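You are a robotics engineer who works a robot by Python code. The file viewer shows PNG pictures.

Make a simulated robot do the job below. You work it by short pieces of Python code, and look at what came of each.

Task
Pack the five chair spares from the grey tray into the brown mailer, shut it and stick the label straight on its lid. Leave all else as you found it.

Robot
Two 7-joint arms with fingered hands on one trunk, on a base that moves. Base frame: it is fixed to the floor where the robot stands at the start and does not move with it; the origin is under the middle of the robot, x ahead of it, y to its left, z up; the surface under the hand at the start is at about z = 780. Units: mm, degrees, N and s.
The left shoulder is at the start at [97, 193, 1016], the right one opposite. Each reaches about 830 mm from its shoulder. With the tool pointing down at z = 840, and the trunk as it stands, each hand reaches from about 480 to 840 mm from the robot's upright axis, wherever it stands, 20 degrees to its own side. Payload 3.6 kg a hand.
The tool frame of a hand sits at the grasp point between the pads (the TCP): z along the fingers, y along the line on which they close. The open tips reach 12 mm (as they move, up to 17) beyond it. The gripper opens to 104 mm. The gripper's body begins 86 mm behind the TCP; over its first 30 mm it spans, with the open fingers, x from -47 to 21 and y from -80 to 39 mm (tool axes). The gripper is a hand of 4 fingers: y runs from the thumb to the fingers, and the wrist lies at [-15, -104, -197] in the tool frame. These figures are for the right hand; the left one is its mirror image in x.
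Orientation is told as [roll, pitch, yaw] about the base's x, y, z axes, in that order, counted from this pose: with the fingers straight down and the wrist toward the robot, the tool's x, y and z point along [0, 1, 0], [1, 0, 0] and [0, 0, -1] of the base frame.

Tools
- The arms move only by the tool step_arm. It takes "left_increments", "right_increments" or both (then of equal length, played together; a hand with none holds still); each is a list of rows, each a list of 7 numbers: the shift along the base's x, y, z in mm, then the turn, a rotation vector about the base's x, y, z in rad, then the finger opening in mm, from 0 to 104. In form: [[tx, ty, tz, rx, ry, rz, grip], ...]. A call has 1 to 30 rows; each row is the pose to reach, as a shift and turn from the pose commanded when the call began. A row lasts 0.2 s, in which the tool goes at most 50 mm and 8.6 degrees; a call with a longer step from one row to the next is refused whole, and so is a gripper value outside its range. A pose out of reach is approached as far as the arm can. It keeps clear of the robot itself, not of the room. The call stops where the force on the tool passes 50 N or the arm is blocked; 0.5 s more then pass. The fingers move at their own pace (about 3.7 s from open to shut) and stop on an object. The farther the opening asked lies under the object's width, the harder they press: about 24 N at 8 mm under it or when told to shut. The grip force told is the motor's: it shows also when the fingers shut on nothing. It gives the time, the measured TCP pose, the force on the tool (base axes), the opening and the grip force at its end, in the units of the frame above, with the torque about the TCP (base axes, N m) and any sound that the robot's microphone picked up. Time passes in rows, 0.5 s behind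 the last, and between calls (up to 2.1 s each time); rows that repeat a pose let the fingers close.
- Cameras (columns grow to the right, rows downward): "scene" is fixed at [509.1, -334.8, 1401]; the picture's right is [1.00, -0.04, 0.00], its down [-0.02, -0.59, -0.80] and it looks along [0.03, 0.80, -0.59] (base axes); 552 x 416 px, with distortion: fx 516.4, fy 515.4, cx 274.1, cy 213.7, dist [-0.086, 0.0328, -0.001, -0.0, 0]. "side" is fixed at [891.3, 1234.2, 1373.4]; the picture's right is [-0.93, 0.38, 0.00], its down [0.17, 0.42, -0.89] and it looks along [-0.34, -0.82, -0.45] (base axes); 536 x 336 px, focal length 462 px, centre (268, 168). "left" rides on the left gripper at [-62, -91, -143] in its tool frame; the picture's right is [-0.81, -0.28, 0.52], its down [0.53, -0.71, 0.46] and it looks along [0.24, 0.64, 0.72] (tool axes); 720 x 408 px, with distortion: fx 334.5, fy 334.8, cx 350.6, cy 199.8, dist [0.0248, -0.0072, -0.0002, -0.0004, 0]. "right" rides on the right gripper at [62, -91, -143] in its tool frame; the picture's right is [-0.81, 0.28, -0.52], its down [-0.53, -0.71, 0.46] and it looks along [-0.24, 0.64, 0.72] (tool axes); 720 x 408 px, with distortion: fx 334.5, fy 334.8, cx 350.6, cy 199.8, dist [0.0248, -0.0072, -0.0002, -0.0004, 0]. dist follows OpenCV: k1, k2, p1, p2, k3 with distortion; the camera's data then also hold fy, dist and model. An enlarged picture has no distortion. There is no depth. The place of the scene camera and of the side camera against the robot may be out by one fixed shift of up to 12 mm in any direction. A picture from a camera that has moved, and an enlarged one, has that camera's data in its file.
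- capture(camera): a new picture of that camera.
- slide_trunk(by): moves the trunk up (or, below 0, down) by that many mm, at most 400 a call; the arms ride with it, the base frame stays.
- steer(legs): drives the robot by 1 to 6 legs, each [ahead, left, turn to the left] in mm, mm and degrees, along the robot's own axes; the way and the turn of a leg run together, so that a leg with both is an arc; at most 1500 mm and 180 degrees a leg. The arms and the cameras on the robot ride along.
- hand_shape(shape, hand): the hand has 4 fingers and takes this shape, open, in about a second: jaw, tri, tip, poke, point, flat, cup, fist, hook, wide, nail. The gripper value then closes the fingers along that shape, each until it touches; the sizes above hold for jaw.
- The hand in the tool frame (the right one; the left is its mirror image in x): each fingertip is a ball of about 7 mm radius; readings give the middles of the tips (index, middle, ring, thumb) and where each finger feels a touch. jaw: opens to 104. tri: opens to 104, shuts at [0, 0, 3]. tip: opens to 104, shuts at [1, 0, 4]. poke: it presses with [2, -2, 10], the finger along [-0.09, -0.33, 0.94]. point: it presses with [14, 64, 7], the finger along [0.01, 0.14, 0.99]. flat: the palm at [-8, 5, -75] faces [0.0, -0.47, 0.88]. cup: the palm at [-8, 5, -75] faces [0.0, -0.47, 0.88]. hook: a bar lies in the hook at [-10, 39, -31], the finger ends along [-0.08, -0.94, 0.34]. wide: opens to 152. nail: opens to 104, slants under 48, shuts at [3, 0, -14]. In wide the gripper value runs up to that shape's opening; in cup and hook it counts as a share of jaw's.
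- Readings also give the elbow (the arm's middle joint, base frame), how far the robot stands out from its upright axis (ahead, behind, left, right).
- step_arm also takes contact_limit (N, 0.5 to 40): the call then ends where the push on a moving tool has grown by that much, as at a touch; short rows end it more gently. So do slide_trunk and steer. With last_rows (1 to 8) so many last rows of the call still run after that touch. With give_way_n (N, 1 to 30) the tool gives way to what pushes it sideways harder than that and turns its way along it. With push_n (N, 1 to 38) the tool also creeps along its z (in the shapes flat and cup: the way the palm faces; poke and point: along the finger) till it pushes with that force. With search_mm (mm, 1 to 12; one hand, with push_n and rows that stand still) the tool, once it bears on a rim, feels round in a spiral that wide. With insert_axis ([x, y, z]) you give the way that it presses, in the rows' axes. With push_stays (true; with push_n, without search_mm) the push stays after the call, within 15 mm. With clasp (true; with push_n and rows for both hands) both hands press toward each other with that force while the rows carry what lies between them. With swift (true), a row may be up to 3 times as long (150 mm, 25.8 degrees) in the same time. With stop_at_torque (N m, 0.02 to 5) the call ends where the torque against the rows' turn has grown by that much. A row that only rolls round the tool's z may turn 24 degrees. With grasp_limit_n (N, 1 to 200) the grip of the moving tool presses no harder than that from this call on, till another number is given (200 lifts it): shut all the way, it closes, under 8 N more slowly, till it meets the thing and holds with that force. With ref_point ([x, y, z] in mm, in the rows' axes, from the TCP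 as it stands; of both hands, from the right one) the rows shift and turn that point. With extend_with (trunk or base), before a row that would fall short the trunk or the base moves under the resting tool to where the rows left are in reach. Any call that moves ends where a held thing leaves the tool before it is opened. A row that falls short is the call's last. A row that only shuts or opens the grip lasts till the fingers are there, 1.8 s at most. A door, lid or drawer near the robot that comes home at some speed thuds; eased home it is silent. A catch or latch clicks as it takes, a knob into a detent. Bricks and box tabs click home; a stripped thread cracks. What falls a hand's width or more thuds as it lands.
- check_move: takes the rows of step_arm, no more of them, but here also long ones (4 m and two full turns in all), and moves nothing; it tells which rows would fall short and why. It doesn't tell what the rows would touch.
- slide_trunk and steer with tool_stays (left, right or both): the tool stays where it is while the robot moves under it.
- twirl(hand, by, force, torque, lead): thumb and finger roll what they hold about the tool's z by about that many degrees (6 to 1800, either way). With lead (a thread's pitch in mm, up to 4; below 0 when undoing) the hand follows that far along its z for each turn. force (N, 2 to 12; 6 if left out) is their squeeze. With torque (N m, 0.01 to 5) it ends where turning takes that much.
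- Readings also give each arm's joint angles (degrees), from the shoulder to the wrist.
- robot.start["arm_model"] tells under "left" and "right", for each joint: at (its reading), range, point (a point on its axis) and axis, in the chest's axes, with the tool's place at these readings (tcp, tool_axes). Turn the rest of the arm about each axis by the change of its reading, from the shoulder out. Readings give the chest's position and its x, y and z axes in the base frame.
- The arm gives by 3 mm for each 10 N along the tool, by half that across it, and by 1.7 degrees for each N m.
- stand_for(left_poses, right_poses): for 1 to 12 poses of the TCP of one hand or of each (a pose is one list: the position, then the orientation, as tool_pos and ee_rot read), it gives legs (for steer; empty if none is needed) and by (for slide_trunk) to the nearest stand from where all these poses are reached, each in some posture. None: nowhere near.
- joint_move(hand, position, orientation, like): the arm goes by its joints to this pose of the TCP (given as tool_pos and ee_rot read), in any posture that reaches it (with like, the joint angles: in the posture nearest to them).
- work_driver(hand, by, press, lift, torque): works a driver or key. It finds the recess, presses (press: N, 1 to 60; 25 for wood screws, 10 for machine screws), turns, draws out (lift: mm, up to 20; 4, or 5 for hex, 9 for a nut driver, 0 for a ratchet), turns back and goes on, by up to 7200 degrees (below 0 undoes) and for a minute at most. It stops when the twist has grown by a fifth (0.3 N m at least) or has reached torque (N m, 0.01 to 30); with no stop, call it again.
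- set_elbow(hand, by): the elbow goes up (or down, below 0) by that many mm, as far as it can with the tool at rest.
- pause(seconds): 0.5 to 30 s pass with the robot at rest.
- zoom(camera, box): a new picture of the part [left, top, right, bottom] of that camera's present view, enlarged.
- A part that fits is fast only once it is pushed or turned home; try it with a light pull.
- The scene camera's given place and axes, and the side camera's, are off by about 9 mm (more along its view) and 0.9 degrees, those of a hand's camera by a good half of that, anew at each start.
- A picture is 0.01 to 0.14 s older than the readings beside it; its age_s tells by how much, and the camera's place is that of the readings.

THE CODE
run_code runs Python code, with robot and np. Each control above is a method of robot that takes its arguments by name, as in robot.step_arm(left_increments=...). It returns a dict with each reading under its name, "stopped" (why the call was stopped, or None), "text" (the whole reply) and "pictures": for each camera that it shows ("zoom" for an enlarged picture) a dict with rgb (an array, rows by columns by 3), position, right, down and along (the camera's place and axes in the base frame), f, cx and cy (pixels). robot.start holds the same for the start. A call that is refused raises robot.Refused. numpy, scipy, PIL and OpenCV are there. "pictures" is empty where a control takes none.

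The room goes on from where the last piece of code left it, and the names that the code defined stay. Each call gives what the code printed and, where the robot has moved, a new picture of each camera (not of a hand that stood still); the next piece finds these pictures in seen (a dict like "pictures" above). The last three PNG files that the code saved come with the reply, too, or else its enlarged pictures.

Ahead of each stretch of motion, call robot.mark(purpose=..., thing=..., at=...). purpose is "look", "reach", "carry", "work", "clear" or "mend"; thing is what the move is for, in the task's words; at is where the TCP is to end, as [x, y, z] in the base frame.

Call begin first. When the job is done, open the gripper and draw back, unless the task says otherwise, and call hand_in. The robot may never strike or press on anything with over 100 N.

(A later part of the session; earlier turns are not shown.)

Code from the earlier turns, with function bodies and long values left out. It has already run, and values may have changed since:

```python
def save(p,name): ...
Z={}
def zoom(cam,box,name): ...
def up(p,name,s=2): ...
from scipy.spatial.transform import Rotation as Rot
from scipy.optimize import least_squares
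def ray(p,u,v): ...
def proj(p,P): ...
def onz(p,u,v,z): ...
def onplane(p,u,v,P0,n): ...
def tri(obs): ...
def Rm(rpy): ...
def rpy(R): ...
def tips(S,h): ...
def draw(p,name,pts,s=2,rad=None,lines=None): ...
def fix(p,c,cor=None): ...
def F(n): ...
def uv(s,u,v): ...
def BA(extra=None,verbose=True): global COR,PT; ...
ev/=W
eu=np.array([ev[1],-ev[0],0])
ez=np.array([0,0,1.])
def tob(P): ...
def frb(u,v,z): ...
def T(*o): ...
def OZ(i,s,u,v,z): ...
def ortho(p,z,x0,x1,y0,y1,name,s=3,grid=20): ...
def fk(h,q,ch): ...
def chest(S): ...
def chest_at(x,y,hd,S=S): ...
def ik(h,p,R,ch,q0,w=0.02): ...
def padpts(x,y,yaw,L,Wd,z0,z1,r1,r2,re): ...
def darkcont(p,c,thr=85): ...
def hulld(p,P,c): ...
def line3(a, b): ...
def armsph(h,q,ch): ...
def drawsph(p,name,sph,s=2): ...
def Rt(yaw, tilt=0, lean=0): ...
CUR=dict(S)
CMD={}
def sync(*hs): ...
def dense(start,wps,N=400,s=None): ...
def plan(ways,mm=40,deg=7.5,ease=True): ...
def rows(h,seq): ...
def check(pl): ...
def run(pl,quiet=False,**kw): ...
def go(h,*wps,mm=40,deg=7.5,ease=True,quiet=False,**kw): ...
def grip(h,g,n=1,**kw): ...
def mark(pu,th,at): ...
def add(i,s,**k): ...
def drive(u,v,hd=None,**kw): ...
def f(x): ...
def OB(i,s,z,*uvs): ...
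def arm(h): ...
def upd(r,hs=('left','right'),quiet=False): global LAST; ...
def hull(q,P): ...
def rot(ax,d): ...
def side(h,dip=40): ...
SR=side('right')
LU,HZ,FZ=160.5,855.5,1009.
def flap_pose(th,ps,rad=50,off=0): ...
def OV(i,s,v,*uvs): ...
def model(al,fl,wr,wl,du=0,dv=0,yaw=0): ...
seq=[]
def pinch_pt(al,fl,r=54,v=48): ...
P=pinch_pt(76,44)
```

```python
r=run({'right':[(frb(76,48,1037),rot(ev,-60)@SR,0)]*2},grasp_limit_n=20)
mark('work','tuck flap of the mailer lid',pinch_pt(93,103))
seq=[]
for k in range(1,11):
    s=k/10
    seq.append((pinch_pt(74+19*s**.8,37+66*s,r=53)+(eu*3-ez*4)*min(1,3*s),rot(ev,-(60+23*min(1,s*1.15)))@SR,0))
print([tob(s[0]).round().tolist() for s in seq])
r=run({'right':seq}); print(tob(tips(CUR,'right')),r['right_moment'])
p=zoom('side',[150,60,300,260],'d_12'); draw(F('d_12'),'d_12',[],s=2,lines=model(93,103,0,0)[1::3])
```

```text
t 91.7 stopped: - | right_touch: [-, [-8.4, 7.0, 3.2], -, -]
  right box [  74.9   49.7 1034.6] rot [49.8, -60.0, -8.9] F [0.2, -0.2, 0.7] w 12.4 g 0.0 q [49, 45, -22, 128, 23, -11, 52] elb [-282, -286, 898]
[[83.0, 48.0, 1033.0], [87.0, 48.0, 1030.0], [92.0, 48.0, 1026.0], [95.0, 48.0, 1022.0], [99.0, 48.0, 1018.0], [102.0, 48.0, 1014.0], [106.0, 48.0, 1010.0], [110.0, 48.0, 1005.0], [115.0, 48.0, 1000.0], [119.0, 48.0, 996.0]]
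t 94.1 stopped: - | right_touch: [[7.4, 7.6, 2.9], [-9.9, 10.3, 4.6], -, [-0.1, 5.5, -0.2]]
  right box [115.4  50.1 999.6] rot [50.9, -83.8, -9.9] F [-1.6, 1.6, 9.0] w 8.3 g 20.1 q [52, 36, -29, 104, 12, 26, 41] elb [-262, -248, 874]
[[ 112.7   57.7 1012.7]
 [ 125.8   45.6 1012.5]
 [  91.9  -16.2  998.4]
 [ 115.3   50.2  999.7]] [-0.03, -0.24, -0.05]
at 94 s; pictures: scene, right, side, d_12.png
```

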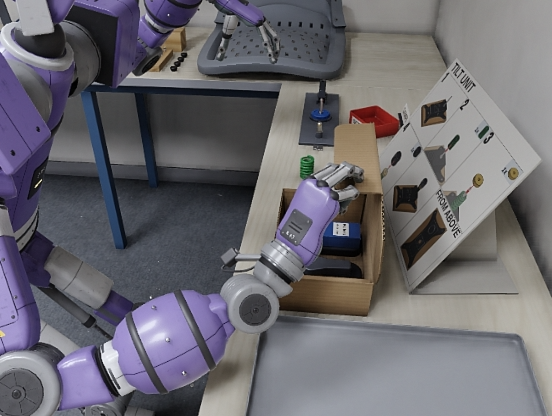

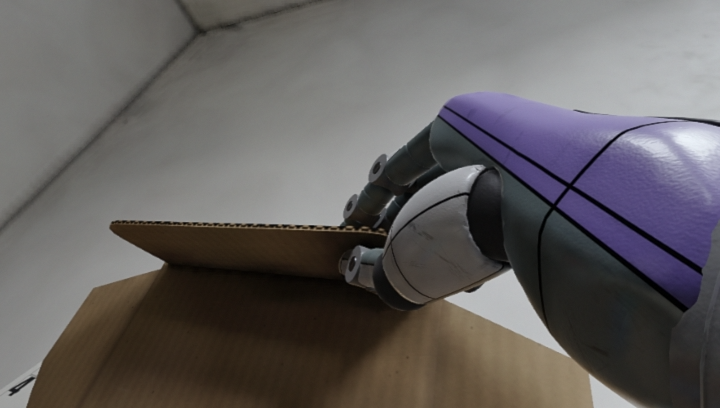

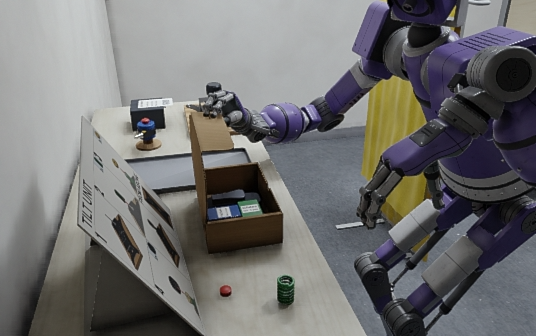

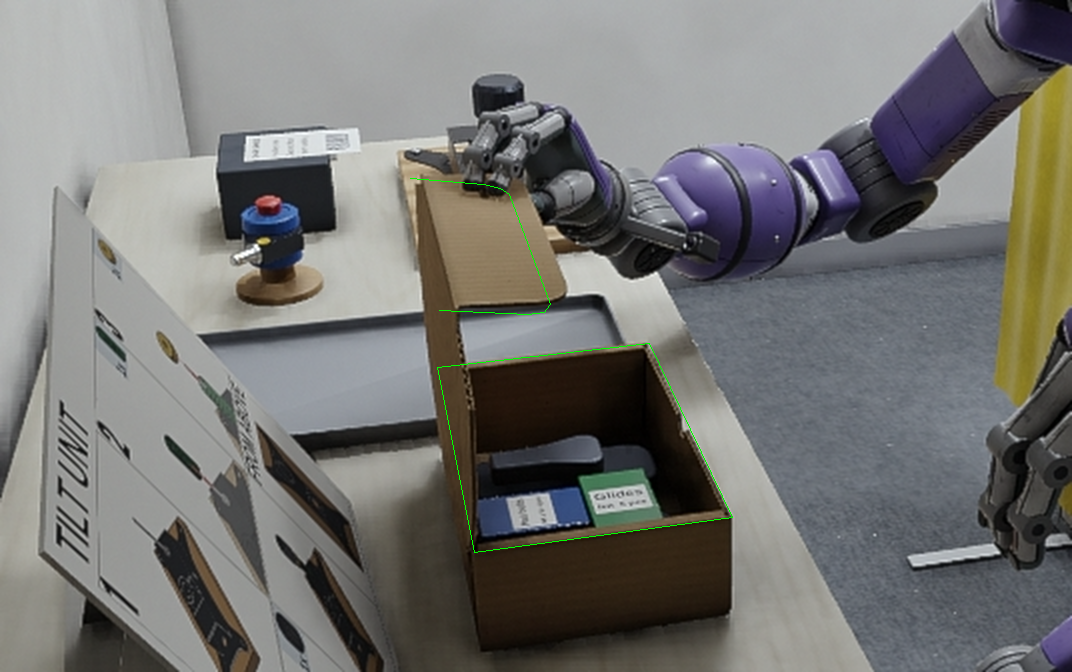

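```python
P0,Rr=CMD['right']
r=run({'right':[(P0+eu*2.5-ez*4,rot(ev,-84)@SR,0),(P0+eu*5.5-ez*8.5,rot(ev,-85)@SR,0)]})
p=zoom('side',[150,60,300,260],'d_12a'); draw(F('d_12a'),'d_12a',[],s=2,lines=model(90,105,0,0)[1:2])
mark('clear','tuck flap of the mailer lid',frb(92,-25,1022))
r=run({'right':[(frb(117,48,998),rot(ev,-84)@SR,30),(frb(112,48,1006),rot(ev,-82)@SR,30),(frb(109,48,1013),rot(ev,-80)@SR,30),(frb(108,48,1018),rot(ev,-78)@SR,30)]})
p=zoom('side',[150,60,300,260],'d_12'); draw(F('d_12'),'d_12',[],s=2,lines=model(90,78,0,0)[1:2])
```

```text
t 94.9 stopped: - | right_touch: [[7.1, 7.3, 2.5], [-10.0, 11.9, 6.9], -, [0.9, 3.7, -0.3]]
  right box [123.7  48.5 992.1] rot [52.8, -86.1, -11.8] F [-2.3, -0.2, 9.4] w 9.1 g 20.2 q [53, 35, -30, 99, 11, 30, 40] elb [-258, -241, 872]
t 96.2 stopped: - | 
  right box [ 108.1   45.2 1015.9] rot [49.2, -78.0, -8.3] F [0.1, -0.1, 0.2] w 31.9 g 0.1 q [51, 39, -28, 111, 15, 16, 44] elb [-266, -262, 882]
at 96 s; pictures: scene, right, side, d_12a.png, d_12.png
```

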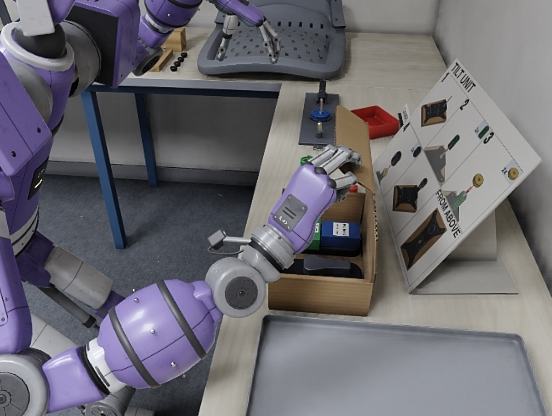

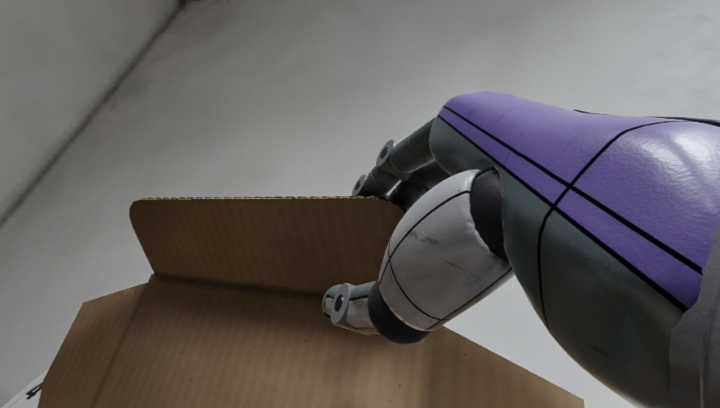

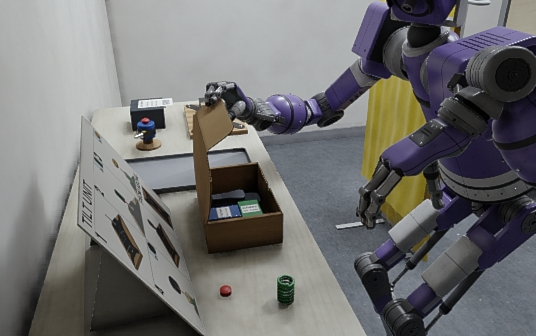

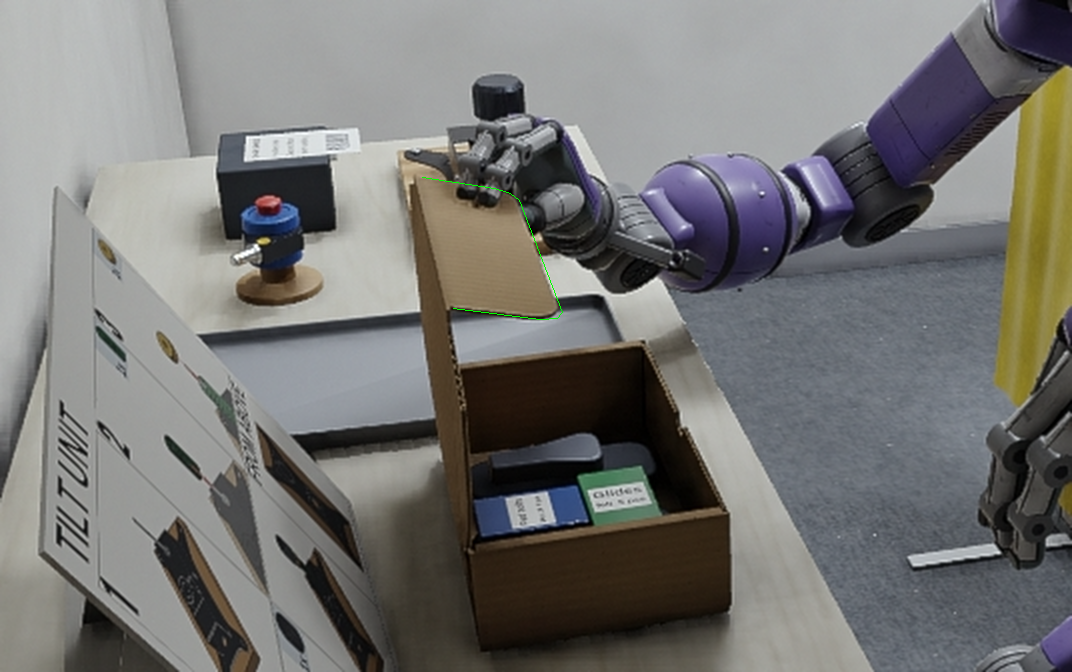

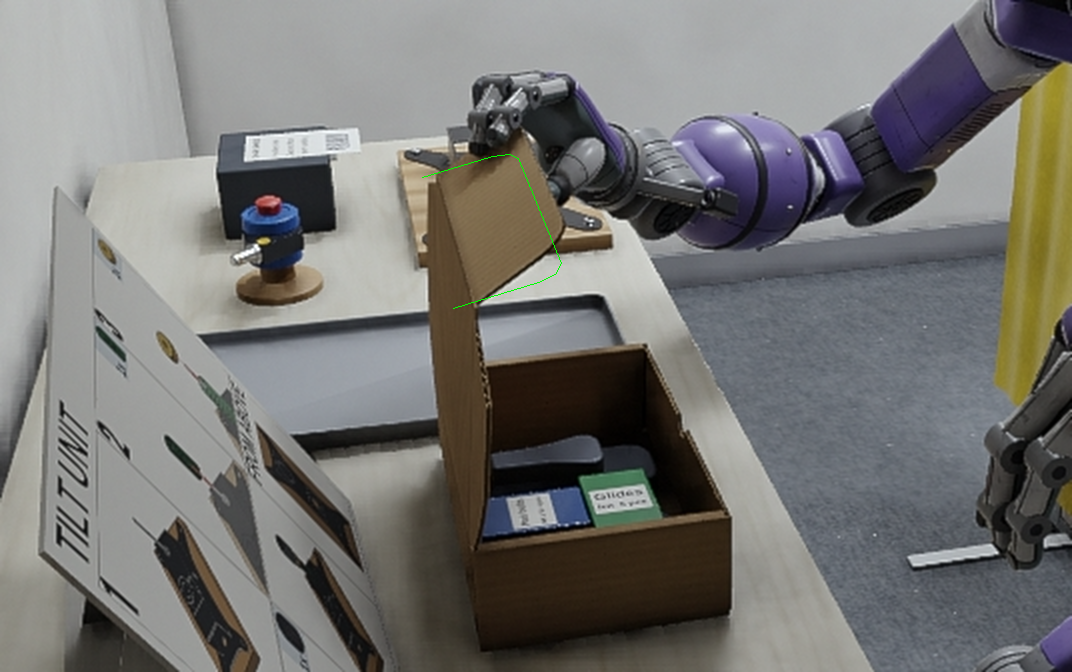

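```python
print(OV('d_12',2,237,(477,304)),OV('d_12',2,300,(488,403)))
HS={'right':1,'left':-1}
def lidaxes(al): a=np.radians(al); return -np.cos(a)*eu+np.sin(a)*ez, -np.sin(a)*eu-np.cos(a)*ez
def wing_pt(h,al,th,r,dep,off):
    s=HS[h]; l,n=lidaxes(al); t=np.radians(th); d=-s*ev*np.cos(t)+n*np.sin(t); no=-n*np.cos(t)-s*ev*np.sin(t)
    return frb(LU,124-s*113.5,HZ)+l*r+d*dep+no*off
def wing_R(h,pitch,ps,dip=30): return rot(ev,-pitch)@rot(ez,-HS[h]*ps)@side(h,dip)
AL=84.7
ch=chest(CUR)
for h in HS:
    q=CUR[h+'_joint angles']
    for nm,P,R in [('pre',wing_pt(h,AL,0,130,95,0),wing_R(h,5,0)),('0',wing_pt(h,AL,0,112,48,0),wing_R(h,5,0)),('45',wing_pt(h,AL,45,112,48,0),wing_R(h,5,38)),('88',wing_pt(h,AL,88,112,48,0),wing_R(h,5,62)),('98',wing_pt(h,AL,98,112,60,9),wing_R(h,5,5)),('dn',wing_pt(h,28,98,125,50,9),wing_R(h,25,5))]:
        q,e=ik(h,P,R,ch,q); print(h,nm,tob(P),q,round(e,1),tob(fk(h,q,ch)[2][[3,5]]).round().tolist())
```

```text
[[ 147.4  237.  1012.1]] [[150.6 300.  982.8]]
right pre [148.5 -84.5 984.9] [ 67.1  48.6 -15.   93.7  93.8 -56.   29.9] 0.0 [[-228.0, -304.0, 953.0], [37.0, -263.0, 1061.0]]
right 0 [150.2 -37.5 967. ] [ 66.6  44.8 -19.   97.5  86.4 -52.   35.5] 0.0 [[-221.0, -288.0, 938.0], [39.0, -216.0, 1043.0]]
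right 45 [116.4 -23.4 963.9] [ 45.5  16.4  -3.7 131.2  16.2 -70.2  77.2] 0.0 [[-275.0, -162.0, 825.0], [-82.0, -100.0, 1032.0]]
right 88 [102.4   8.8 962.6] [ 43.4  -2.  -20.1 133.9 -30.4 -79.8  91.8] 0.0 [[-285.0, -54.0, 810.0], [-111.0, 17.0, 1030.0]]
right 98 [ 89.7   9.9 961.4] [ 51.8  12.2   8.3 119.3  55.2 -80.2  40. ] 0.0 [[-243.0, -145.0, 834.0], [-37.0, -158.0, 1036.0]]
right dn [ 26.3   8.5 869.4] [ 25.4   1.4  16.1 121.9  71.3 -60.7  -3.1] 0.0 [[-381.0, -91.0, 797.0], [-118.0, -160.0, 896.0]]
left pre [148.5 332.5 984.9] [ 66.8  22.9  14.4  92.2  70.7 -85.3  24.2] 0.0 [[-187.0, 438.0, 892.0], [37.0, 511.0, 1061.0]]
left 0 [150.2 285.5 967. ] [ 64.1  18.3  10.9  96.4  66.2 -81.7  26.4] 0.0 [[-192.0, 413.0, 876.0], [39.0, 464.0, 1043.0]]
left 45 [116.4 271.4 963.9] [ 46.8  -5.2  11.1 131.1  16.6 -77.2  51.8] 0.0 [[-266.0, 287.0, 817.0], [-82.0, 348.0, 1032.0]]
left 88 [102.4 239.2 962.6] [ 38.2 -22.   -7.5 134.9 -29.8 -68.1  69.7] 0.0 [[-313.0, 190.0, 827.0], [-111.0, 231.0, 1030.0]]
left 98 [ 89.7 238.1 961.4] [ 54.8   1.1  18.3 118.7  50.7 -91.6  31.1] 0.0 [[-227.0, 325.0, 833.0], [-37.0, 407.0, 1036.0]]
left dn [ 26.3 239.5 869.4] [ 31.1 -10.6  27.7 121.2  67.9 -75.9  -9. ] 0.0 [[-352.0, 266.0, 801.0], [-118.0, 408.0, 896.0]]
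at 96 s; pictures: none, as the robot has not moved
```

```python
mark('reach','side wings of the mailer lid',wing_pt('right',AL,0,112,48,0))
r=upd(robot.hand_shape(shape='tri',hand='left'),('left',)); sync()
pre={h:wing_pt(h,AL,0,128,90,0) for h in HS}
def mixR(a,b,w): return Rot.from_matrix([a,b]).mean([1-w,w]).as_matrix()
Pl,Rl=CMD['left']; RLw=wing_R('left',5,0)
pl=plan({'right':[(frb(102,-15,1020),rot(ev,-66)@SR,32),(frb(128,-80,1005),wing_R('right',25,0,33),32),(pre['right'],wing_R('right',5,0),32)],
 'left':[(Pl*.75+pre['left']*.25+ev*10,mixR(Rl,RLw,.25),32),(Pl*.2+pre['left']*.8+ev*8,mixR(Rl,RLw,.8),32),(pre['left'],RLw,32)]},mm=35,deg=7)
check(pl); r=run(pl)
for h in HS: print(tob(tips(CUR,h)))
```

```text
t 97.1 stopped: - | right_touch: [[9.8, 15.9, 2.4], -, -, -]
  left box [-105.3  517.4 1016.3] rot [0.0, -0.1, -9.2] F [1.2, 0.1, -0.3] w 102.2 g 0.1 q [17, 64, 60, 133, 82, -104, 20] elb [-387, 601, 996]
13 rows: every row is in reach
left fingertips at the last pose, as now bent (base frame): [[779.0, 545.0, 993.0], [783.0, 552.0, 978.0], [726.0, 619.0, 986.0], [665.0, 569.0, 976.0]]
right fingertips at the last pose, as now bent (base frame): [[679.0, 166.0, 992.0], [680.0, 158.0, 977.0], [641.0, 104.0, 989.0], [636.0, 168.0, 981.0]]
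t 100.2 stopped: - | 
  right box [146.8 -79.  984.4] rot [60.2, -4.9, -9.3] F [0.8, -0.4, -0.2] w 31.6 g 0.0 q [144, 65, -129, 95, 2, 21, 155] elb [-227, -351, 1152]
  left box [148.4 325.8 984.2] rot [-60.1, -4.8, -9.5] F [-0.7, -0.4, -0.2] w 31.3 g 0.0 q [-48, 112, 67, 92, 164, -25, -10] elb [-230, 592, 1126]
[[ 169.2  -71.6  992.2]
 [ 170.1  -79.7  977.5]
 [ 139.2 -138.3  989.9]
 [ 123.1  -75.4  981.2]]
[[171.  317.6 992.9]
 [172.7 325.9 977.7]
 [141.6 386.  989.2]
 [124.8 323.9 981.6]]
at 100 s; pictures: scene, right, left, side
```

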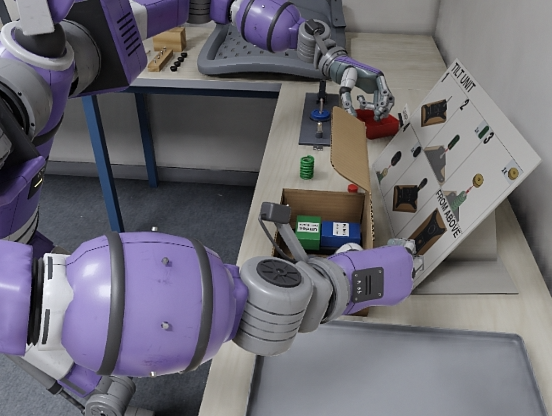

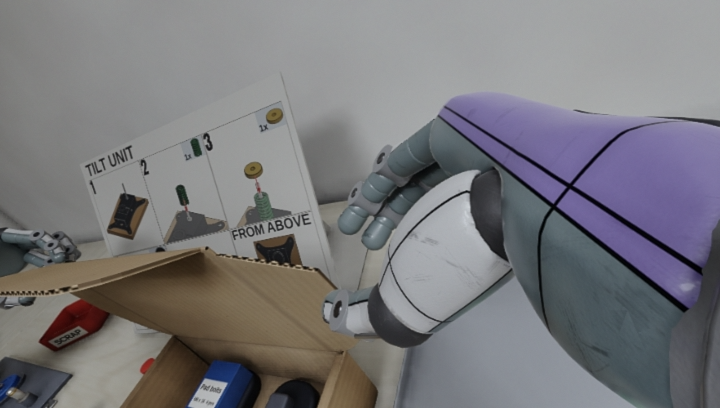

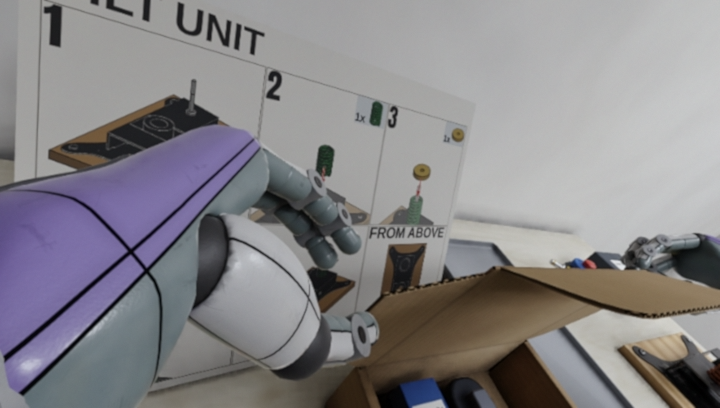

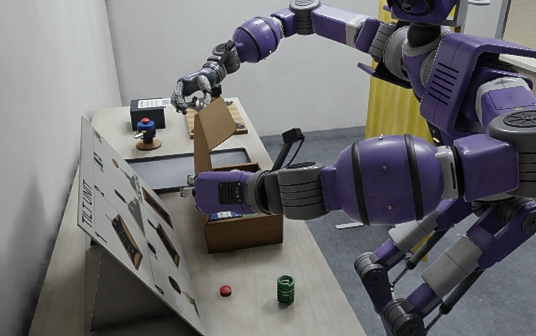

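```python
for h,n in (('right','r_f'),('left','l_f')):
    Z[n]=seen[h]; draw(F(n),n,[],s=1.5,lines=model(AL,47,0,0)[1:4])
print(T(('r_f',1,317,267),('s_f',1,373,246))[1:] )
def foldseq(h):
    return [(wing_pt(h,AL,th,112,48,-2*min(1,th/30)),wing_R(h,5,min(th*1.1,62*(th/88)**.8)),0) for th in np.linspace(0,88,13)[1:]]
IX={'right':np.array([9,0,4.]),'left':np.array([-9,0,4.])}
def holdpose(h,al,th,r,dep,pitch,ps,g,off=6):
    R=wing_R(h,pitch,ps); return wing_pt(h,al,th,r,dep,off)-R@(IX[h]+[0,6.5+g/2,0]),R
full={h:[(wing_pt(h,AL,0,112,48,0),wing_R(h,5,0),20)]+foldseq(h)+[(*holdpose(h,AL,98,118,40-6*s,5,62-57*s,40),40) for s in np.linspace(0,1,8)]+[(*holdpose(h,al,98,118,34,5+20*(AL-al)/(AL-28),5,40),40) for al in np.linspace(AL,28,9)[1:]] for h in HS}
check(full)
```

```text
(array([150. , -50.5, 972.6]), array([3.6, 3.6]))
29 rows: left hand would fall short: row 8, 9, 10, 11, 12, 13, 14, 15, 16, 17 (row 8: joint 2, 5 at its end (1 is at the shoulder); short by 5.0 mm and 3.0 degrees; another posture of the arm reaches the last pose; with extend_with the robot looks for a place from which the rows are in reach)
left fingertips at the last pose, as now bent (base frame): [[599.0, 491.0, 879.0], [606.0, 498.0, 865.0], [578.0, 560.0, 864.0], [560.0, 498.0, 852.0]]
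right fingertips at the last pose, as now bent (base frame): [[561.0, 267.0, 880.0], [566.0, 258.0, 867.0], [519.0, 208.0, 865.0], [522.0, 272.0, 854.0]]
at 100 s; pictures: scene, side, r_f.png, l_f.png
```

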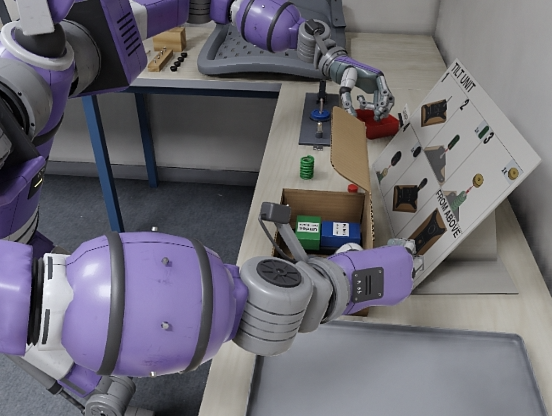

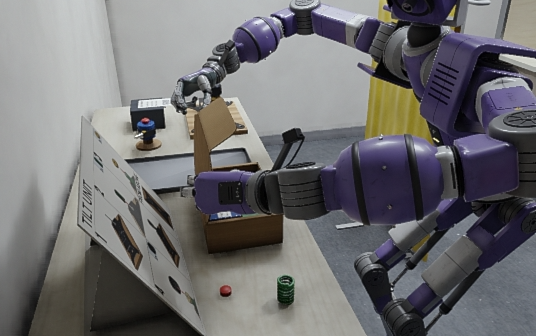

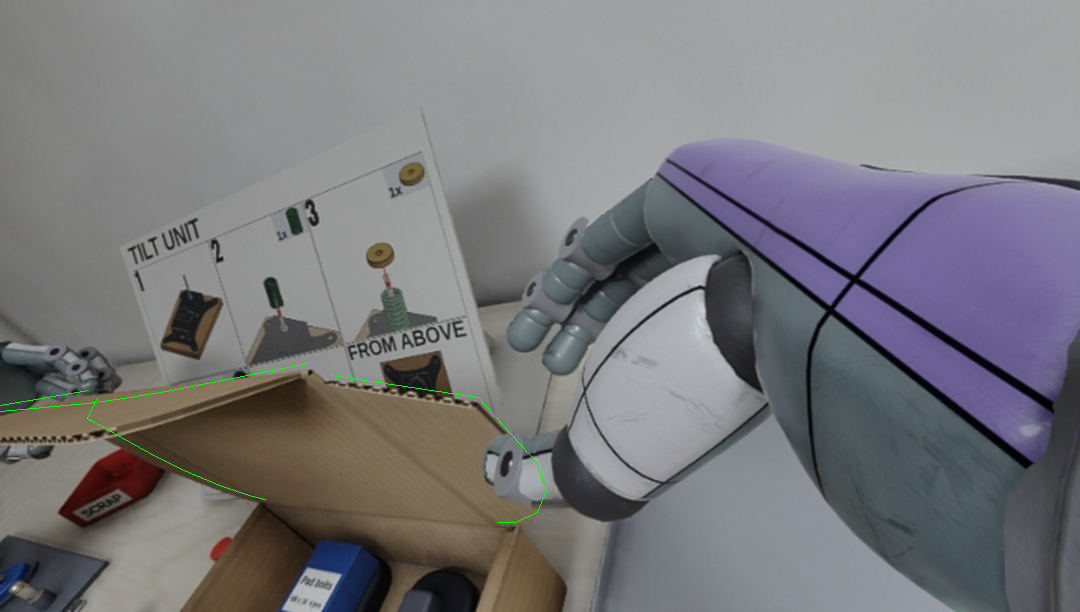

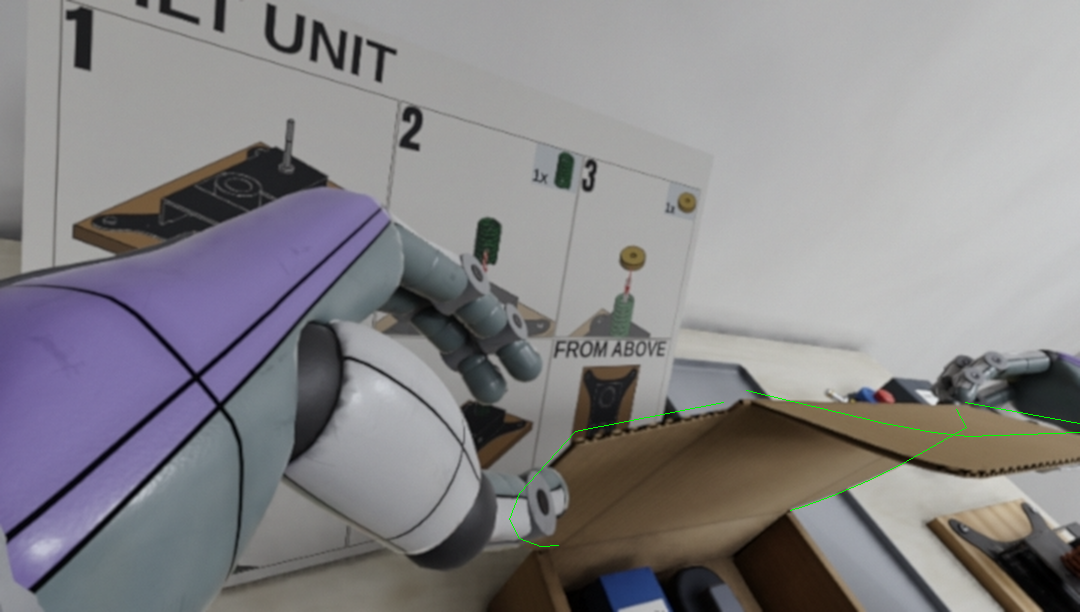

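```python
def swivel(h,dzs):
    q=np.array(CUR[h+'_joint angles'],float); ch=chest(CUR); p,R,J=fk(h,q,ch); z0=J[3][2]
    for dz in dzs:
        def f(x):
            pp,RR,JJ=fk(h,x,ch); return np.r_[pp-p,3*np.degrees(Rot.from_matrix(RR@R.T).as_rotvec()),JJ[3][2]-z0-dz,.01*(x-q)]
        q=least_squares(f,q).x; print(dz,q.round(),tob(fk(h,q,ch)[2][3]).round())
swivel('left',range(-25,-226,-25)); swivel('right',range(-25,-226,-50))
```

```text
-25 [-61. 111.  85.  92. 148. -27.   1.] [-235.  591. 1101.]
-50 [-76. 111. 104.  92. 135. -30.  10.] [-238.  591. 1076.]
-75 [-88. 113. 121.  92. 125. -35.  17.] [-239.  587. 1051.]
-100 [-98. 116. 135.  92. 116. -39.  22.] [-239.  580. 1026.]
-125 [-105.  121.  147.   92.  108.  -45.   25.] [-237.  570. 1001.]
-150 [-110.  126.  158.   92.  101.  -51.   27.] [-233.  556.  976.]
-175 [-113.  132.  167.   92.   94.  -58.   28.] [-227.  537.  951.]
-200 [-115.  140.  176.   92.   87.  -66.   28.] [-217.  509.  926.]
-225 [-115.  151.  187.   92.   77.  -78.   27.] [-199.  464.  901.]
-25 [ 133.   68. -113.   95.  -17.   21.  171.] [-230. -353. 1126.]
-75 [105.  69. -77.  95. -47.  27. 194.] [-237. -355. 1076.]
-125 [ 83.  64. -46.  95. -66.  37. 205.] [-239. -345. 1026.]
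-175 [ 70.  54. -24.  95. -81.  48. 210.] [-235. -322.  976.]
-225 [ 65.  41.  -6.  95. -94.  63. 211.] [-221. -278.  926.]
at 100 s; pictures: none, as the robot has not moved
```

```python
q0=np.array(CUR['left_joint angles']); ch=chest(CUR); p,R,_=fk('left',q0,ch)
for like in ([67,48,-15,93,93,-56,30],[83,64,-46,93,114,-37,25],[105,69,-77,93,133,-27,14]):
    q1,e=ik('left',p,R,ch,like); print(q1.round(),e)
    print([tob(fk('left',q0+(q1-q0)*s,ch)[0]).round().astype(int).tolist() for s in np.linspace(0,1,11)])
for psm,dip in [(40,30),(50,15),(50,45),(62,55)]:
    print(psm,dip,end=' ')
    check({'left':[(wing_pt('left',AL,th,112,48,0),wing_R('left',5,min(th*1.1,psm*(th/88)**.8),dip),0) for th in np.linspace(0,88,13)]})
```

```text
[ 67.  49. -14.  92.  95. -57.  28.] 0.0009429153220265287
[[149, 326, 984], [140, 389, 1004], [124, 443, 1016], [105, 487, 1017], [89, 514, 1009], [80, 524, 994], [80, 516, 976], [91, 489, 963], [109, 446, 958], [130, 390, 965], [149, 326, 984]]
[ 82.  64. -45.  92. 116. -39.  22.] 0.002053832125147628
[[149, 326, 984], [144, 383, 999], [134, 435, 1008], [120, 475, 1011], [109, 501, 1005], [102, 510, 994], [103, 500, 981], [111, 473, 971], [124, 432, 967], [138, 382, 972], [149, 326, 984]]
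[104.  69. -76.  92. 135. -30.  11.] 0.0026415764136733244
[[149, 326, 984], [146, 385, 998], [136, 438, 1007], [124, 480, 1008], [113, 505, 1001], [107, 510, 989], [110, 496, 977], [119, 464, 969], [131, 421, 968], [142, 372, 974], [149, 326, 984]]
40 30 13 rows: left hand would fall short: row 12, 13 (row 12: joint 2, 5 at its end (1 is at the shoulder); short by 7.0 mm and 3.0 degrees; another posture of the arm reaches the last pose; with extend_with the robot looks for a place from which the rows are in reach)
left fingertips at the last pose, as now bent (base frame): [[687.0, 486.0, 970.0], [684.0, 493.0, 955.0], [627.0, 529.0, 964.0], [645.0, 466.0, 959.0]]
50 15 13 rows: left hand would fall short: row 1, 2, 3, 4, 5, 6 (row 1: joint 1, 5 at its end (1 is at the shoulder); short by 22.0 mm and 8.0 degrees; another posture of the arm reaches the last pose; with extend_with the robot looks for a place from which the rows are in reach)
left fingertips at the last pose, as now bent (base frame): [[685.0, 491.0, 971.0], [683.0, 495.0, 955.0], [621.0, 521.0, 948.0], [648.0, 463.0, 960.0]]
50 45 13 rows: every row is in reach
left fingertips at the last pose, as now bent (base frame): [[687.0, 489.0, 968.0], [680.0, 498.0, 955.0], [620.0, 520.0, 979.0], [648.0, 464.0, 959.0]]
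62 55 13 rows: every row is in reach
left fingertips at the last pose, as now bent (base frame): [[685.0, 494.0, 966.0], [675.0, 502.0, 955.0], [616.0, 507.0, 988.0], [651.0, 461.0, 959.0]]
at 100 s; pictures: scene, side
```

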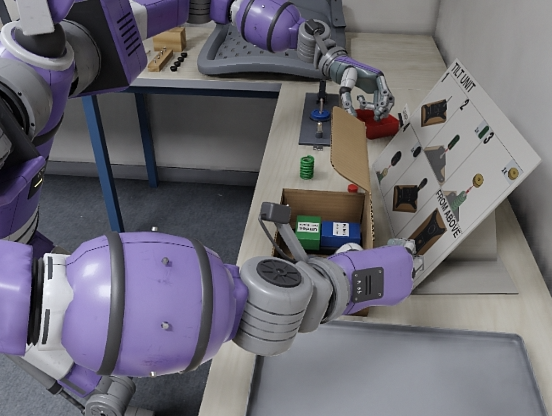

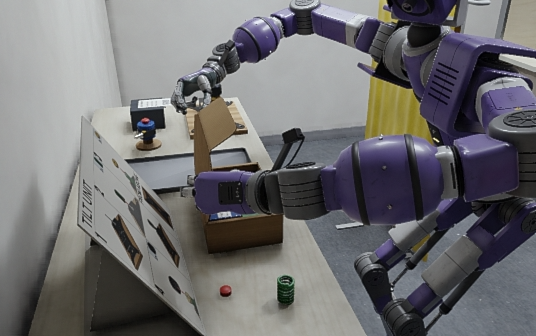

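```python
AL=84.2
def wing_R(h,pitch,ps,dip=45): return rot(ev,-pitch)@rot(ez,-HS[h]*ps)@side(h,dip)
def holdpose(h,al,th,r,dep,pitch,ps,g,off=6,dip=45):
    R=wing_R(h,pitch,ps,dip); return wing_pt(h,al,th,r,dep,off)-R@(IX[h]+[0,6.5+g/2,0]),R
for PSM,DP in [(56,45),(52,45),(56,48)]:
    def foldseq(h): return [(wing_pt(h,AL,th,114,48,-2*min(1,th/30)),wing_R(h,5,min(th*1.1,PSM*(th/84)**.8),DP),0) for th in np.linspace(0,84,12)[1:]]
    full={h:[(wing_pt(h,AL,0,114,48,0),wing_R(h,5,0,DP),20)]+foldseq(h)+[(*holdpose(h,AL,98,118,40-6*s,5,PSM-(PSM-5)*s,40,dip=DP-12*s),40) for s in np.linspace(0,1,7)]+[(*holdpose(h,al,98,118,34,5+15*(AL-al)/(AL-28),5,40,dip=DP-12),40) for al in np.linspace(AL,28,7)[1:]] for h in HS}
    full['left']+=[(frb(40,275,930),wing_R('left',10,5,50),20),(frb(70,200,945),wing_R('left',5,5,60),0),(frb(78,130,915),wing_R('left',5,5,65),0),(frb(50,130,866),wing_R('left',5,5,65),0)]
    full['right']+=[(frb(-20,-20,920),wing_R('right',10,5,40),20),(frb(-30,60,945),wing_R('right',10,10,50),0),(frb(-30,115,925),wing_R('right',10,10,50),0),(frb(-5,115,872),wing_R('right',35,10,50),0)]
    check(full)
```

```text
29 rows: left hand would fall short: row 24, 25 (row 24: joint 1, 7 at its end (1 is at the shoulder); short by 21.0 mm and 3.0 degrees; another posture of the arm reaches the last pose; with extend_with the robot looks for a place from which the rows are in reach)
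right hand would fall short: row 2, 3, 4, 5, 6, 7, 8, 9, 27, 28, 29 (row 2: joint 3, 7 at its end (1 is at the shoulder); short by 7.0 mm and 7.0 degrees; another posture of the arm reaches the last pose; with extend_with the robot looks for a place from which the rows are in reach)
left fingertips at the last pose, as now bent (base frame): [[617.0, 370.0, 868.0], [619.0, 385.0, 860.0], [588.0, 428.0, 904.0], [571.0, 382.0, 861.0]]
right fingertips at the last pose, as now bent (base frame): [[556.0, 380.0, 889.0], [558.0, 367.0, 879.0], [500.0, 331.0, 885.0], [520.0, 387.0, 858.0]]
29 rows: left hand would fall short: row 24, 25 (row 24: joint 1, 7 at its end (1 is at the shoulder); short by 22.0 mm and 3.0 degrees; another posture of the arm reaches the last pose; with extend_with the robot looks for a place from which the rows are in reach)
right hand would fall short: row 2, 3, 4, 5, 6, 7, 27, 28, 29 (row 2: joint 3, 7 at its end (1 is at the shoulder); short by 7.0 mm and 7.0 degrees; another posture of the arm reaches the last pose; with extend_with the robot looks for a place from which the rows are in reach)
left fingertips at the last pose, as now bent (base frame): [[617.0, 370.0, 868.0], [619.0, 385.0, 860.0], [588.0, 428.0, 904.0], [571.0, 382.0, 861.0]]
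right fingertips at the last pose, as now bent (base frame): [[556.0, 380.0, 889.0], [558.0, 367.0, 879.0], [500.0, 331.0, 885.0], [520.0, 387.0, 858.0]]
29 rows: left hand would fall short: row 25 (row 25: joint 1, 7 at its end (1 is at the shoulder); short by 21.0 mm and 3.0 degrees; another posture of the arm reaches the last pose; with extend_with the robot looks for a place from which the rows are in reach)
right hand would fall short: row 1, 2, 3, 4, 5, 6, 7, 8, 9, 10, 11, 12, 27, 28, 29 (row 1: joint 3, 7 at its end (1 is at the shoulder); short by 5.0 mm and 3.0 degrees; another posture of the arm reaches the last pose; with extend_with the robot looks for a place from which the rows are in reach)
left fingertips at the last pose, as now bent (base frame): [[617.0, 370.0, 868.0], [619.0, 385.0, 860.0], [588.0, 428.0, 904.0], [571.0, 382.0, 861.0]]
right fingertips at the last pose, as now bent (base frame): [[556.0, 380.0, 889.0], [558.0, 367.0, 879.0], [500.0, 331.0, 885.0], [520.0, 387.0, 858.0]]
at 100 s; pictures: scene, side
```

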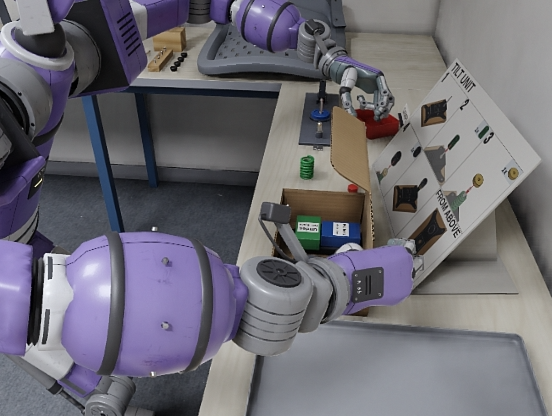

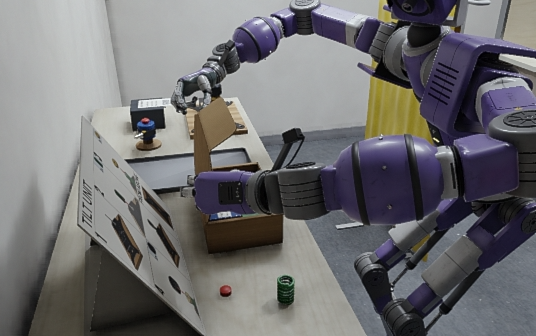

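```python
def simj(h,P,R,like):
    q0=np.array(CUR[h+'_joint angles']); ch=chest(CUR); q1,e=ik(h,P,R,ch,like); print(h,q1.round(),round(e,1))
    for s in np.linspace(0,1,11):
        p,RR,J=fk(h,q0+(q1-q0)*s,ch); t=tob(p+np.array(CUR[h+'_fingertips'])@RR.T); print('  ',tob(p).round(),t[0].round(),t[3].round())
    return q1
qr=simj('right',pre['right'],wing_R('right',5,0,38),[70,50,-20,93,90,-52,35])
ql=simj('left',pre['left'],wing_R('left',5,0,38),[80,62,-42,93,110,-40,25])
```

```text
right [ 72.  52. -22.  97.  88. -56.  35.] 0.0
   [147. -78. 984.] [169. -71. 992.] [123. -75. 981.]
   [ 176.  -61. 1010.] [ 198.  -55. 1021.] [ 153.  -56. 1003.]
   [ 201.  -51. 1029.] [ 221.  -47. 1042.] [ 179.  -45. 1021.]
   [ 220.  -48. 1040.] [ 240.  -46. 1054.] [ 199.  -40. 1031.]
   [ 233.  -50. 1043.] [ 253.  -48. 1057.] [ 213.  -40. 1033.]
   [ 238.  -54. 1037.] [ 259.  -53. 1050.] [ 218.  -43. 1029.]
   [ 236.  -58. 1026.] [ 258.  -58. 1038.] [ 216.  -48. 1018.]
   [ 225.  -63. 1012.] [ 248.  -61. 1022.] [ 204.  -53. 1006.]
   [206. -67. 999.] [ 230.  -64. 1007.] [184. -58. 994.]
   [181. -72. 989.] [204. -66. 996.] [158. -66. 984.]
   [149. -80. 983.] [171. -71. 990.] [125. -76. 979.]
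left [ 84.  64. -44.  95. 103. -43.  30.] 0.0
   [149. 326. 984.] [171. 318. 993.] [125. 324. 982.]
   [142. 381. 998.] [ 165.  374. 1007.] [119. 378. 995.]
   [ 130.  431. 1007.] [ 154.  425. 1016.] [ 107.  426. 1004.]
   [ 116.  470. 1009.] [ 140.  466. 1017.] [  94.  464. 1005.]
   [ 104.  495. 1002.] [ 128.  492. 1010.] [ 82. 488. 999.]
   [ 97. 503. 990.] [122. 500. 998.] [ 75. 495. 987.]
   [ 98. 493. 977.] [123. 491. 985.] [ 76. 485. 975.]
   [107. 467. 967.] [131. 464. 975.] [ 84. 459. 965.]
   [121. 427. 964.] [145. 423. 972.] [ 98. 421. 962.]
   [135. 379. 970.] [159. 373. 977.] [112. 375. 968.]
   [149. 328. 983.] [171. 319. 991.] [125. 326. 980.]
at 100 s; pictures: none, as the robot has not moved
```

```python
pre={h:wing_pt(h,AL,0,134,100,0) for h in HS}
for h,q in (('left',ql),('right',qr)):
    mark('reach','side wings of the mailer lid',pre[h])
    try:
        r=upd(robot.joint_move(hand=h,position=pre[h].tolist(),orientation=rpy(wing_R(h,5,0,36)).tolist(),like=q.tolist()),(h,)); CMD[h]=(pre[h],wing_R(h,5,0,36))
    except robot.Refused as e: print('refused',e)
def mkfull(PSM,DP):
    full={h:[(wing_pt(h,AL,0,114,48,0),wing_R(h,5,0,DP),20)]+[(wing_pt(h,AL,th,114,48,-2*min(1,th/30)),wing_R(h,5,min(th*1.1,PSM*(th/84)**.8),DP),0) for th in np.linspace(0,84,12)[1:]]+[(*holdpose(h,AL,98,118,40-6*s,5,PSM-(PSM-5)*s,40,dip=DP),40) for s in np.linspace(0,1,7)]+[(*holdpose(h,al,98,118,34,5+15*(AL-al)/(AL-28),5,40,dip=DP),40) for al in np.linspace(AL,28,7)[1:]] for h in HS}
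    full['left']+=[(frb(40,275,930),wing_R('left',10,5,50),20),(frb(70,200,945),wing_R('left',5,5,60),0),(frb(78,130,915),wing_R('left',5,5,65),0),(frb(50,130,866),wing_R('left',5,5,65),0)]
    full['right']+=[(frb(-20,-20,920),wing_R('right',10,5,40),20),(frb(-30,60,945),wing_R('right',10,10,50),0),(frb(-30,115,925),wing_R('right',10,10,50),0),(frb(-5,115,872),wing_R('right',35,10,50),0)]
    return full
check(mkfull(58,34))
```

```text
t 104.6 stopped: - | 
  left box [148.3 338.4 989.1] rot [-54.1, -5.0, -8.8] F [0.6, 0.3, -0.1] w 31.3 g 0.1 q [-46, 110, 69, 94, 145, -25, 4] elb [-239, 592, 1131]
t 107.7 stopped: - | 
  right box [147.  -89.9 987.7] rot [53.9, -5.2, -9.1] F [0.2, 0.6, -0.6] w 31.7 g 0.1 q [77, 60, -34, 96, 99, -47, 31] elb [-234, -337, 1007]
29 rows: left hand would fall short: row 8, 9, 10, 11, 12, 13, 14, 15, 16, 27, 28, 29 (row 8: joint 2, 5 at its end (1 is at the shoulder); short by 10.0 mm and 6.0 degrees; another posture of the arm reaches the last pose; with extend_with the robot looks for a place from which the rows are in reach)
right hand would fall short: row 27, 28, 29 (row 27: joint 4 at its end (1 is at the shoulder); short by 69.0 mm and 10.0 degrees; another posture of the arm reaches the last pose; with extend_with the robot looks for a place from which the rows are in reach)
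left fingertips at the last pose, as now bent (base frame): [[617.0, 371.0, 868.0], [619.0, 386.0, 861.0], [588.0, 429.0, 904.0], [571.0, 383.0, 861.0]]
right fingertips at the last pose, as now bent (base frame): [[557.0, 379.0, 888.0], [560.0, 365.0, 878.0], [502.0, 329.0, 884.0], [522.0, 385.0, 857.0]]
at 108 s; pictures: scene, right, left, side
```

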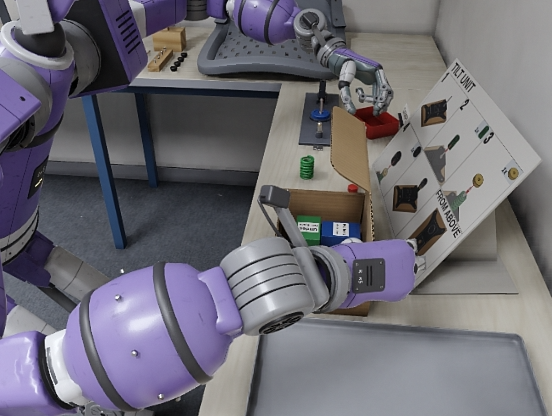

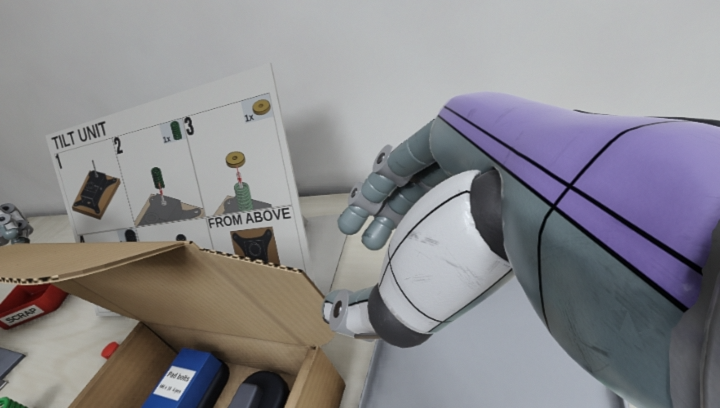

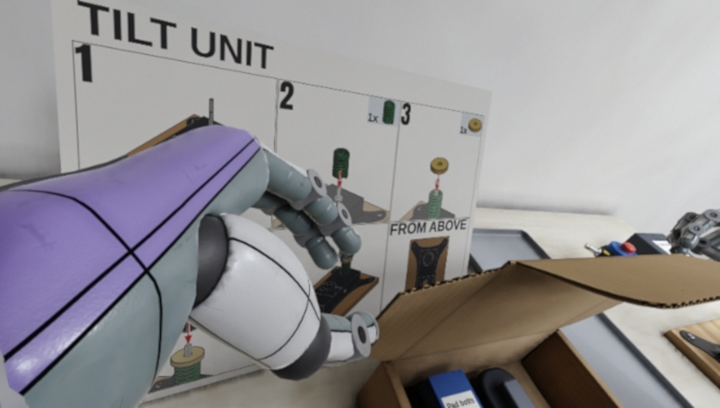

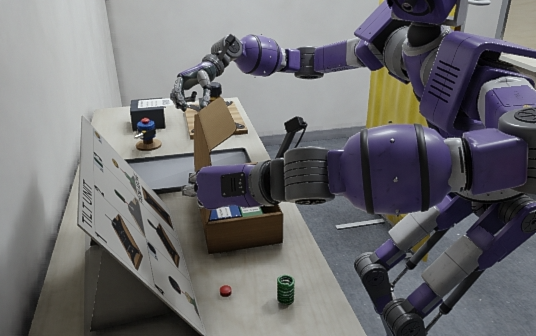

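```python
def chk(pl):
    n=len(list(pl.values())[0]); ii=np.unique(np.linspace(0,n-1,min(n,30)).round().astype(int))
    t=robot.check_move(**{h+'_increments':rows(h,[s[i] for i in ii]) for h,s in pl.items()})['text']
    return ' | '.join(l.split('; another')[0].split('; with ext')[0] for l in t.split('\n') if 'fingertips' not in l)
def simq(h,seq,w=0.02):
    q=np.array(CUR[h+'_joint angles']); ch=chest(CUR); out=[]
    for P,R,g in seq:
        q,e=ik(h,P,R,ch,q,w); out.append((q,e))
    return out
def leftfull(PSM,DP,ps2,dp2,pit):
    h='left'
    return [(wing_pt(h,AL,0,114,48,0),wing_R(h,5,0,DP),20)]+[(wing_pt(h,AL,th,114,48,-2*min(1,th/30)),wing_R(h,5,min(th*1.1,PSM*(th/84)**.8),DP),0) for th in np.linspace(0,84,12)[1:]]+[(*holdpose(h,AL,98,118,40-6*s,5,PSM-(PSM-ps2)*s,40,dip=DP+(dp2-DP)*s),40) for s in np.linspace(0,1,7)]+[(*holdpose(h,al,98,118,34,5+(pit-5)*(AL-al)/(AL-28),ps2,40,dip=dp2),40) for al in np.linspace(AL,28,7)[1:]]+[(frb(40,275,930),wing_R('left',5,5,45),20),(frb(70,200,945),wing_R('left',0,5,50),0),(frb(78,130,915),wing_R('left',0,5,50),0),(frb(50,130,866),wing_R('left',0,5,50),0)]
for a in [(56,45,5,45,5),(56,45,5,40,10),(56,45,12,40,5),(56,48,12,45,0),(50,45,15,38,0)]:
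    print(a,chk({'left':leftfull(*a)}))
for q,e in simq('left',leftfull(56,45,5,40,5))[::2]: print(q.round(),round(e,1))
```

```text
(56, 45, 5, 45, 5) every row is in reach
(56, 45, 5, 40, 10) every row is in reach
(56, 45, 12, 40, 5) every row is in reach
(56, 48, 12, 45, 0) every row is in reach
(50, 45, 15, 38, 0) every row is in reach
[-26. 122.  42. 102. 138. -11.  18.] 0.0
[ -8. 136.  15. 115. 154.  15.  22.] 0.0
[ -5. 146.   8. 124. 163.  31.  28.] 3.8
[ -6. 146.   7. 128. 163.  40.  33.] 25.0
[ -9. 146.   8. 131. 163.  49.  36.] 46.4
[-12. 146.   9. 134. 163.  57.  39.] 67.8
[-18. 146.  13. 137. 163.  68.  37.] 83.5
[-11. 146.  11. 136. 163.  54.  33.] 42.7
[ -6. 146.  11. 132. 163.  39.  27.] 3.0
[-11. 128.  20. 121. 140.  14.  26.] 0.0
[ -9. 127.  14. 128. 140.  20.  22.] 0.0
[-13. 125.  12. 131. 138.  26.  19.] 0.0
[-22. 124.  13. 131. 134.  31.  18.] 0.0
[ -8. 146.  18. 125. 163.  18.  16.] 4.5
[-33. 146.  31. 124. 163.  34.   6.] 21.7
at 108 s; pictures: scene, side
```

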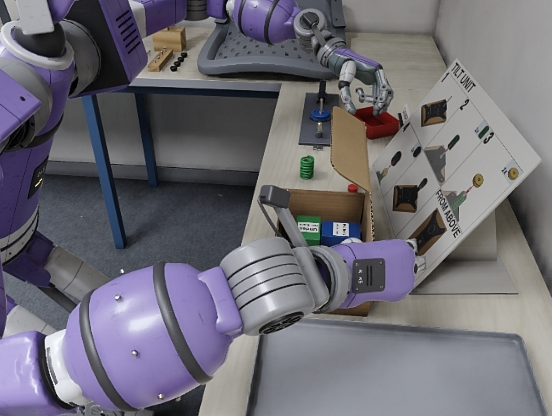

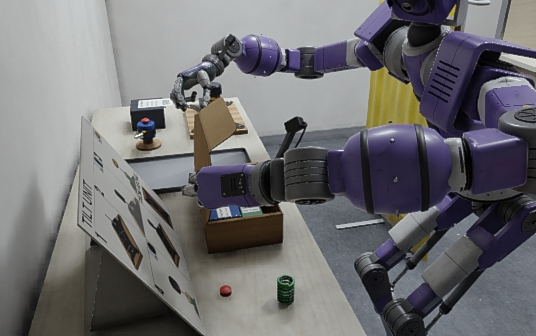

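```python
DIP={'right':40,'left':48}
mark('reach','side wings of the mailer lid',wing_pt('right',AL,0,114,48,0))
r=run(plan({h:[(wing_pt(h,AL,0,113,48,0),wing_R(h,5,0,DIP[h]),18)] for h in HS},mm=16,deg=5))
for h in HS: print(tob(tips(CUR,h))[[0,1,3]].tolist())
if not r['stopped']:
    r=run({h:[(*CMD[h],0)] for h in HS},grasp_limit_n=14)
PSM=56
fold={h:[(wing_pt(h,AL,th,113,48,-3*min(1,th/30)),wing_R(h,5,min(th*1.1,PSM*(th/84)**.8),DIP[h]),0) for th in np.linspace(0,84,13)[1:]] for h in HS}
full={h:fold[h]+[(*holdpose(h,AL,98,118,40-6*s,5,PSM-(PSM-10)*s,40,dip=DIP[h]-4*s),40) for s in np.linspace(0,1,8)]+[(*holdpose(h,al,98,118,34,5,10,40,dip=DIP[h]-4),40) for al in np.linspace(AL,28,9)[1:]] for h in HS}
print(chk(full))
```

```text
t 109.2 stopped: - | left_touch: [[-8.5, 4.2, 1.7], -, -, [-0.6, 0.7, -0.2]]
  right box [148.8 -35.9 968. ] rot [50.2, -5.0, -9.0] F [-0.5, -0.1, 0.2] w 17.9 g 0.1 q [80, 55, -39, 100, 85, -45, 43] elb [-216, -324, 1000]
  left box [148.6 286.  967.2] rot [-42.4, -4.8, -9.3] F [-0.6, -0.2, -0.9] w 18.4 g 0.0 q [-26, 122, 44, 102, 123, -12, 31] elb [-207, 561, 1193]
[[161.78231266975055, -28.279146469692694, 973.1099069050968], [163.2526029322989, -39.00436866616814, 959.9973993119594], [136.76632745616664, -33.61784779976958, 966.5884997025074]]
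[[157.6827397531921, 279.0261016593804, 972.0522745683792], [159.56533198673802, 292.5725292171132, 962.0983734785909], [141.8491004358032, 286.3810774816253, 967.2888517841798]]
t 111.1 stopped: - | left_touch: [[-6.8, 0.8, 3.8], [8.7, 1.1, 1.6], -, [-0.2, -1.9, 1.7]] / right_touch: [[9.4, -0.4, 3.0], [-9.2, 0.8, 4.3], -, [0.7, -2.5, 2.9]]
  right box [148.9 -36.1 967.9] rot [50.3, -5.0, -9.1] F [0.4, 0.37, 0.11] w 0.0 g 13.8 q [80, 55, -39, 100, 85, -45, 43] elb [-217, -322, 1000]
  left box [148.8 285.7 967.3] rot [-42.4, -4.8, -9.3] F [-0.09, -0.26, 0.05] w 3.6 g 13.8 q [-26, 123, 44, 102, 123, -12, 31] elb [-207, 561, 1193]
every row is in reach
at 111 s; pictures: scene, right, left, side
```

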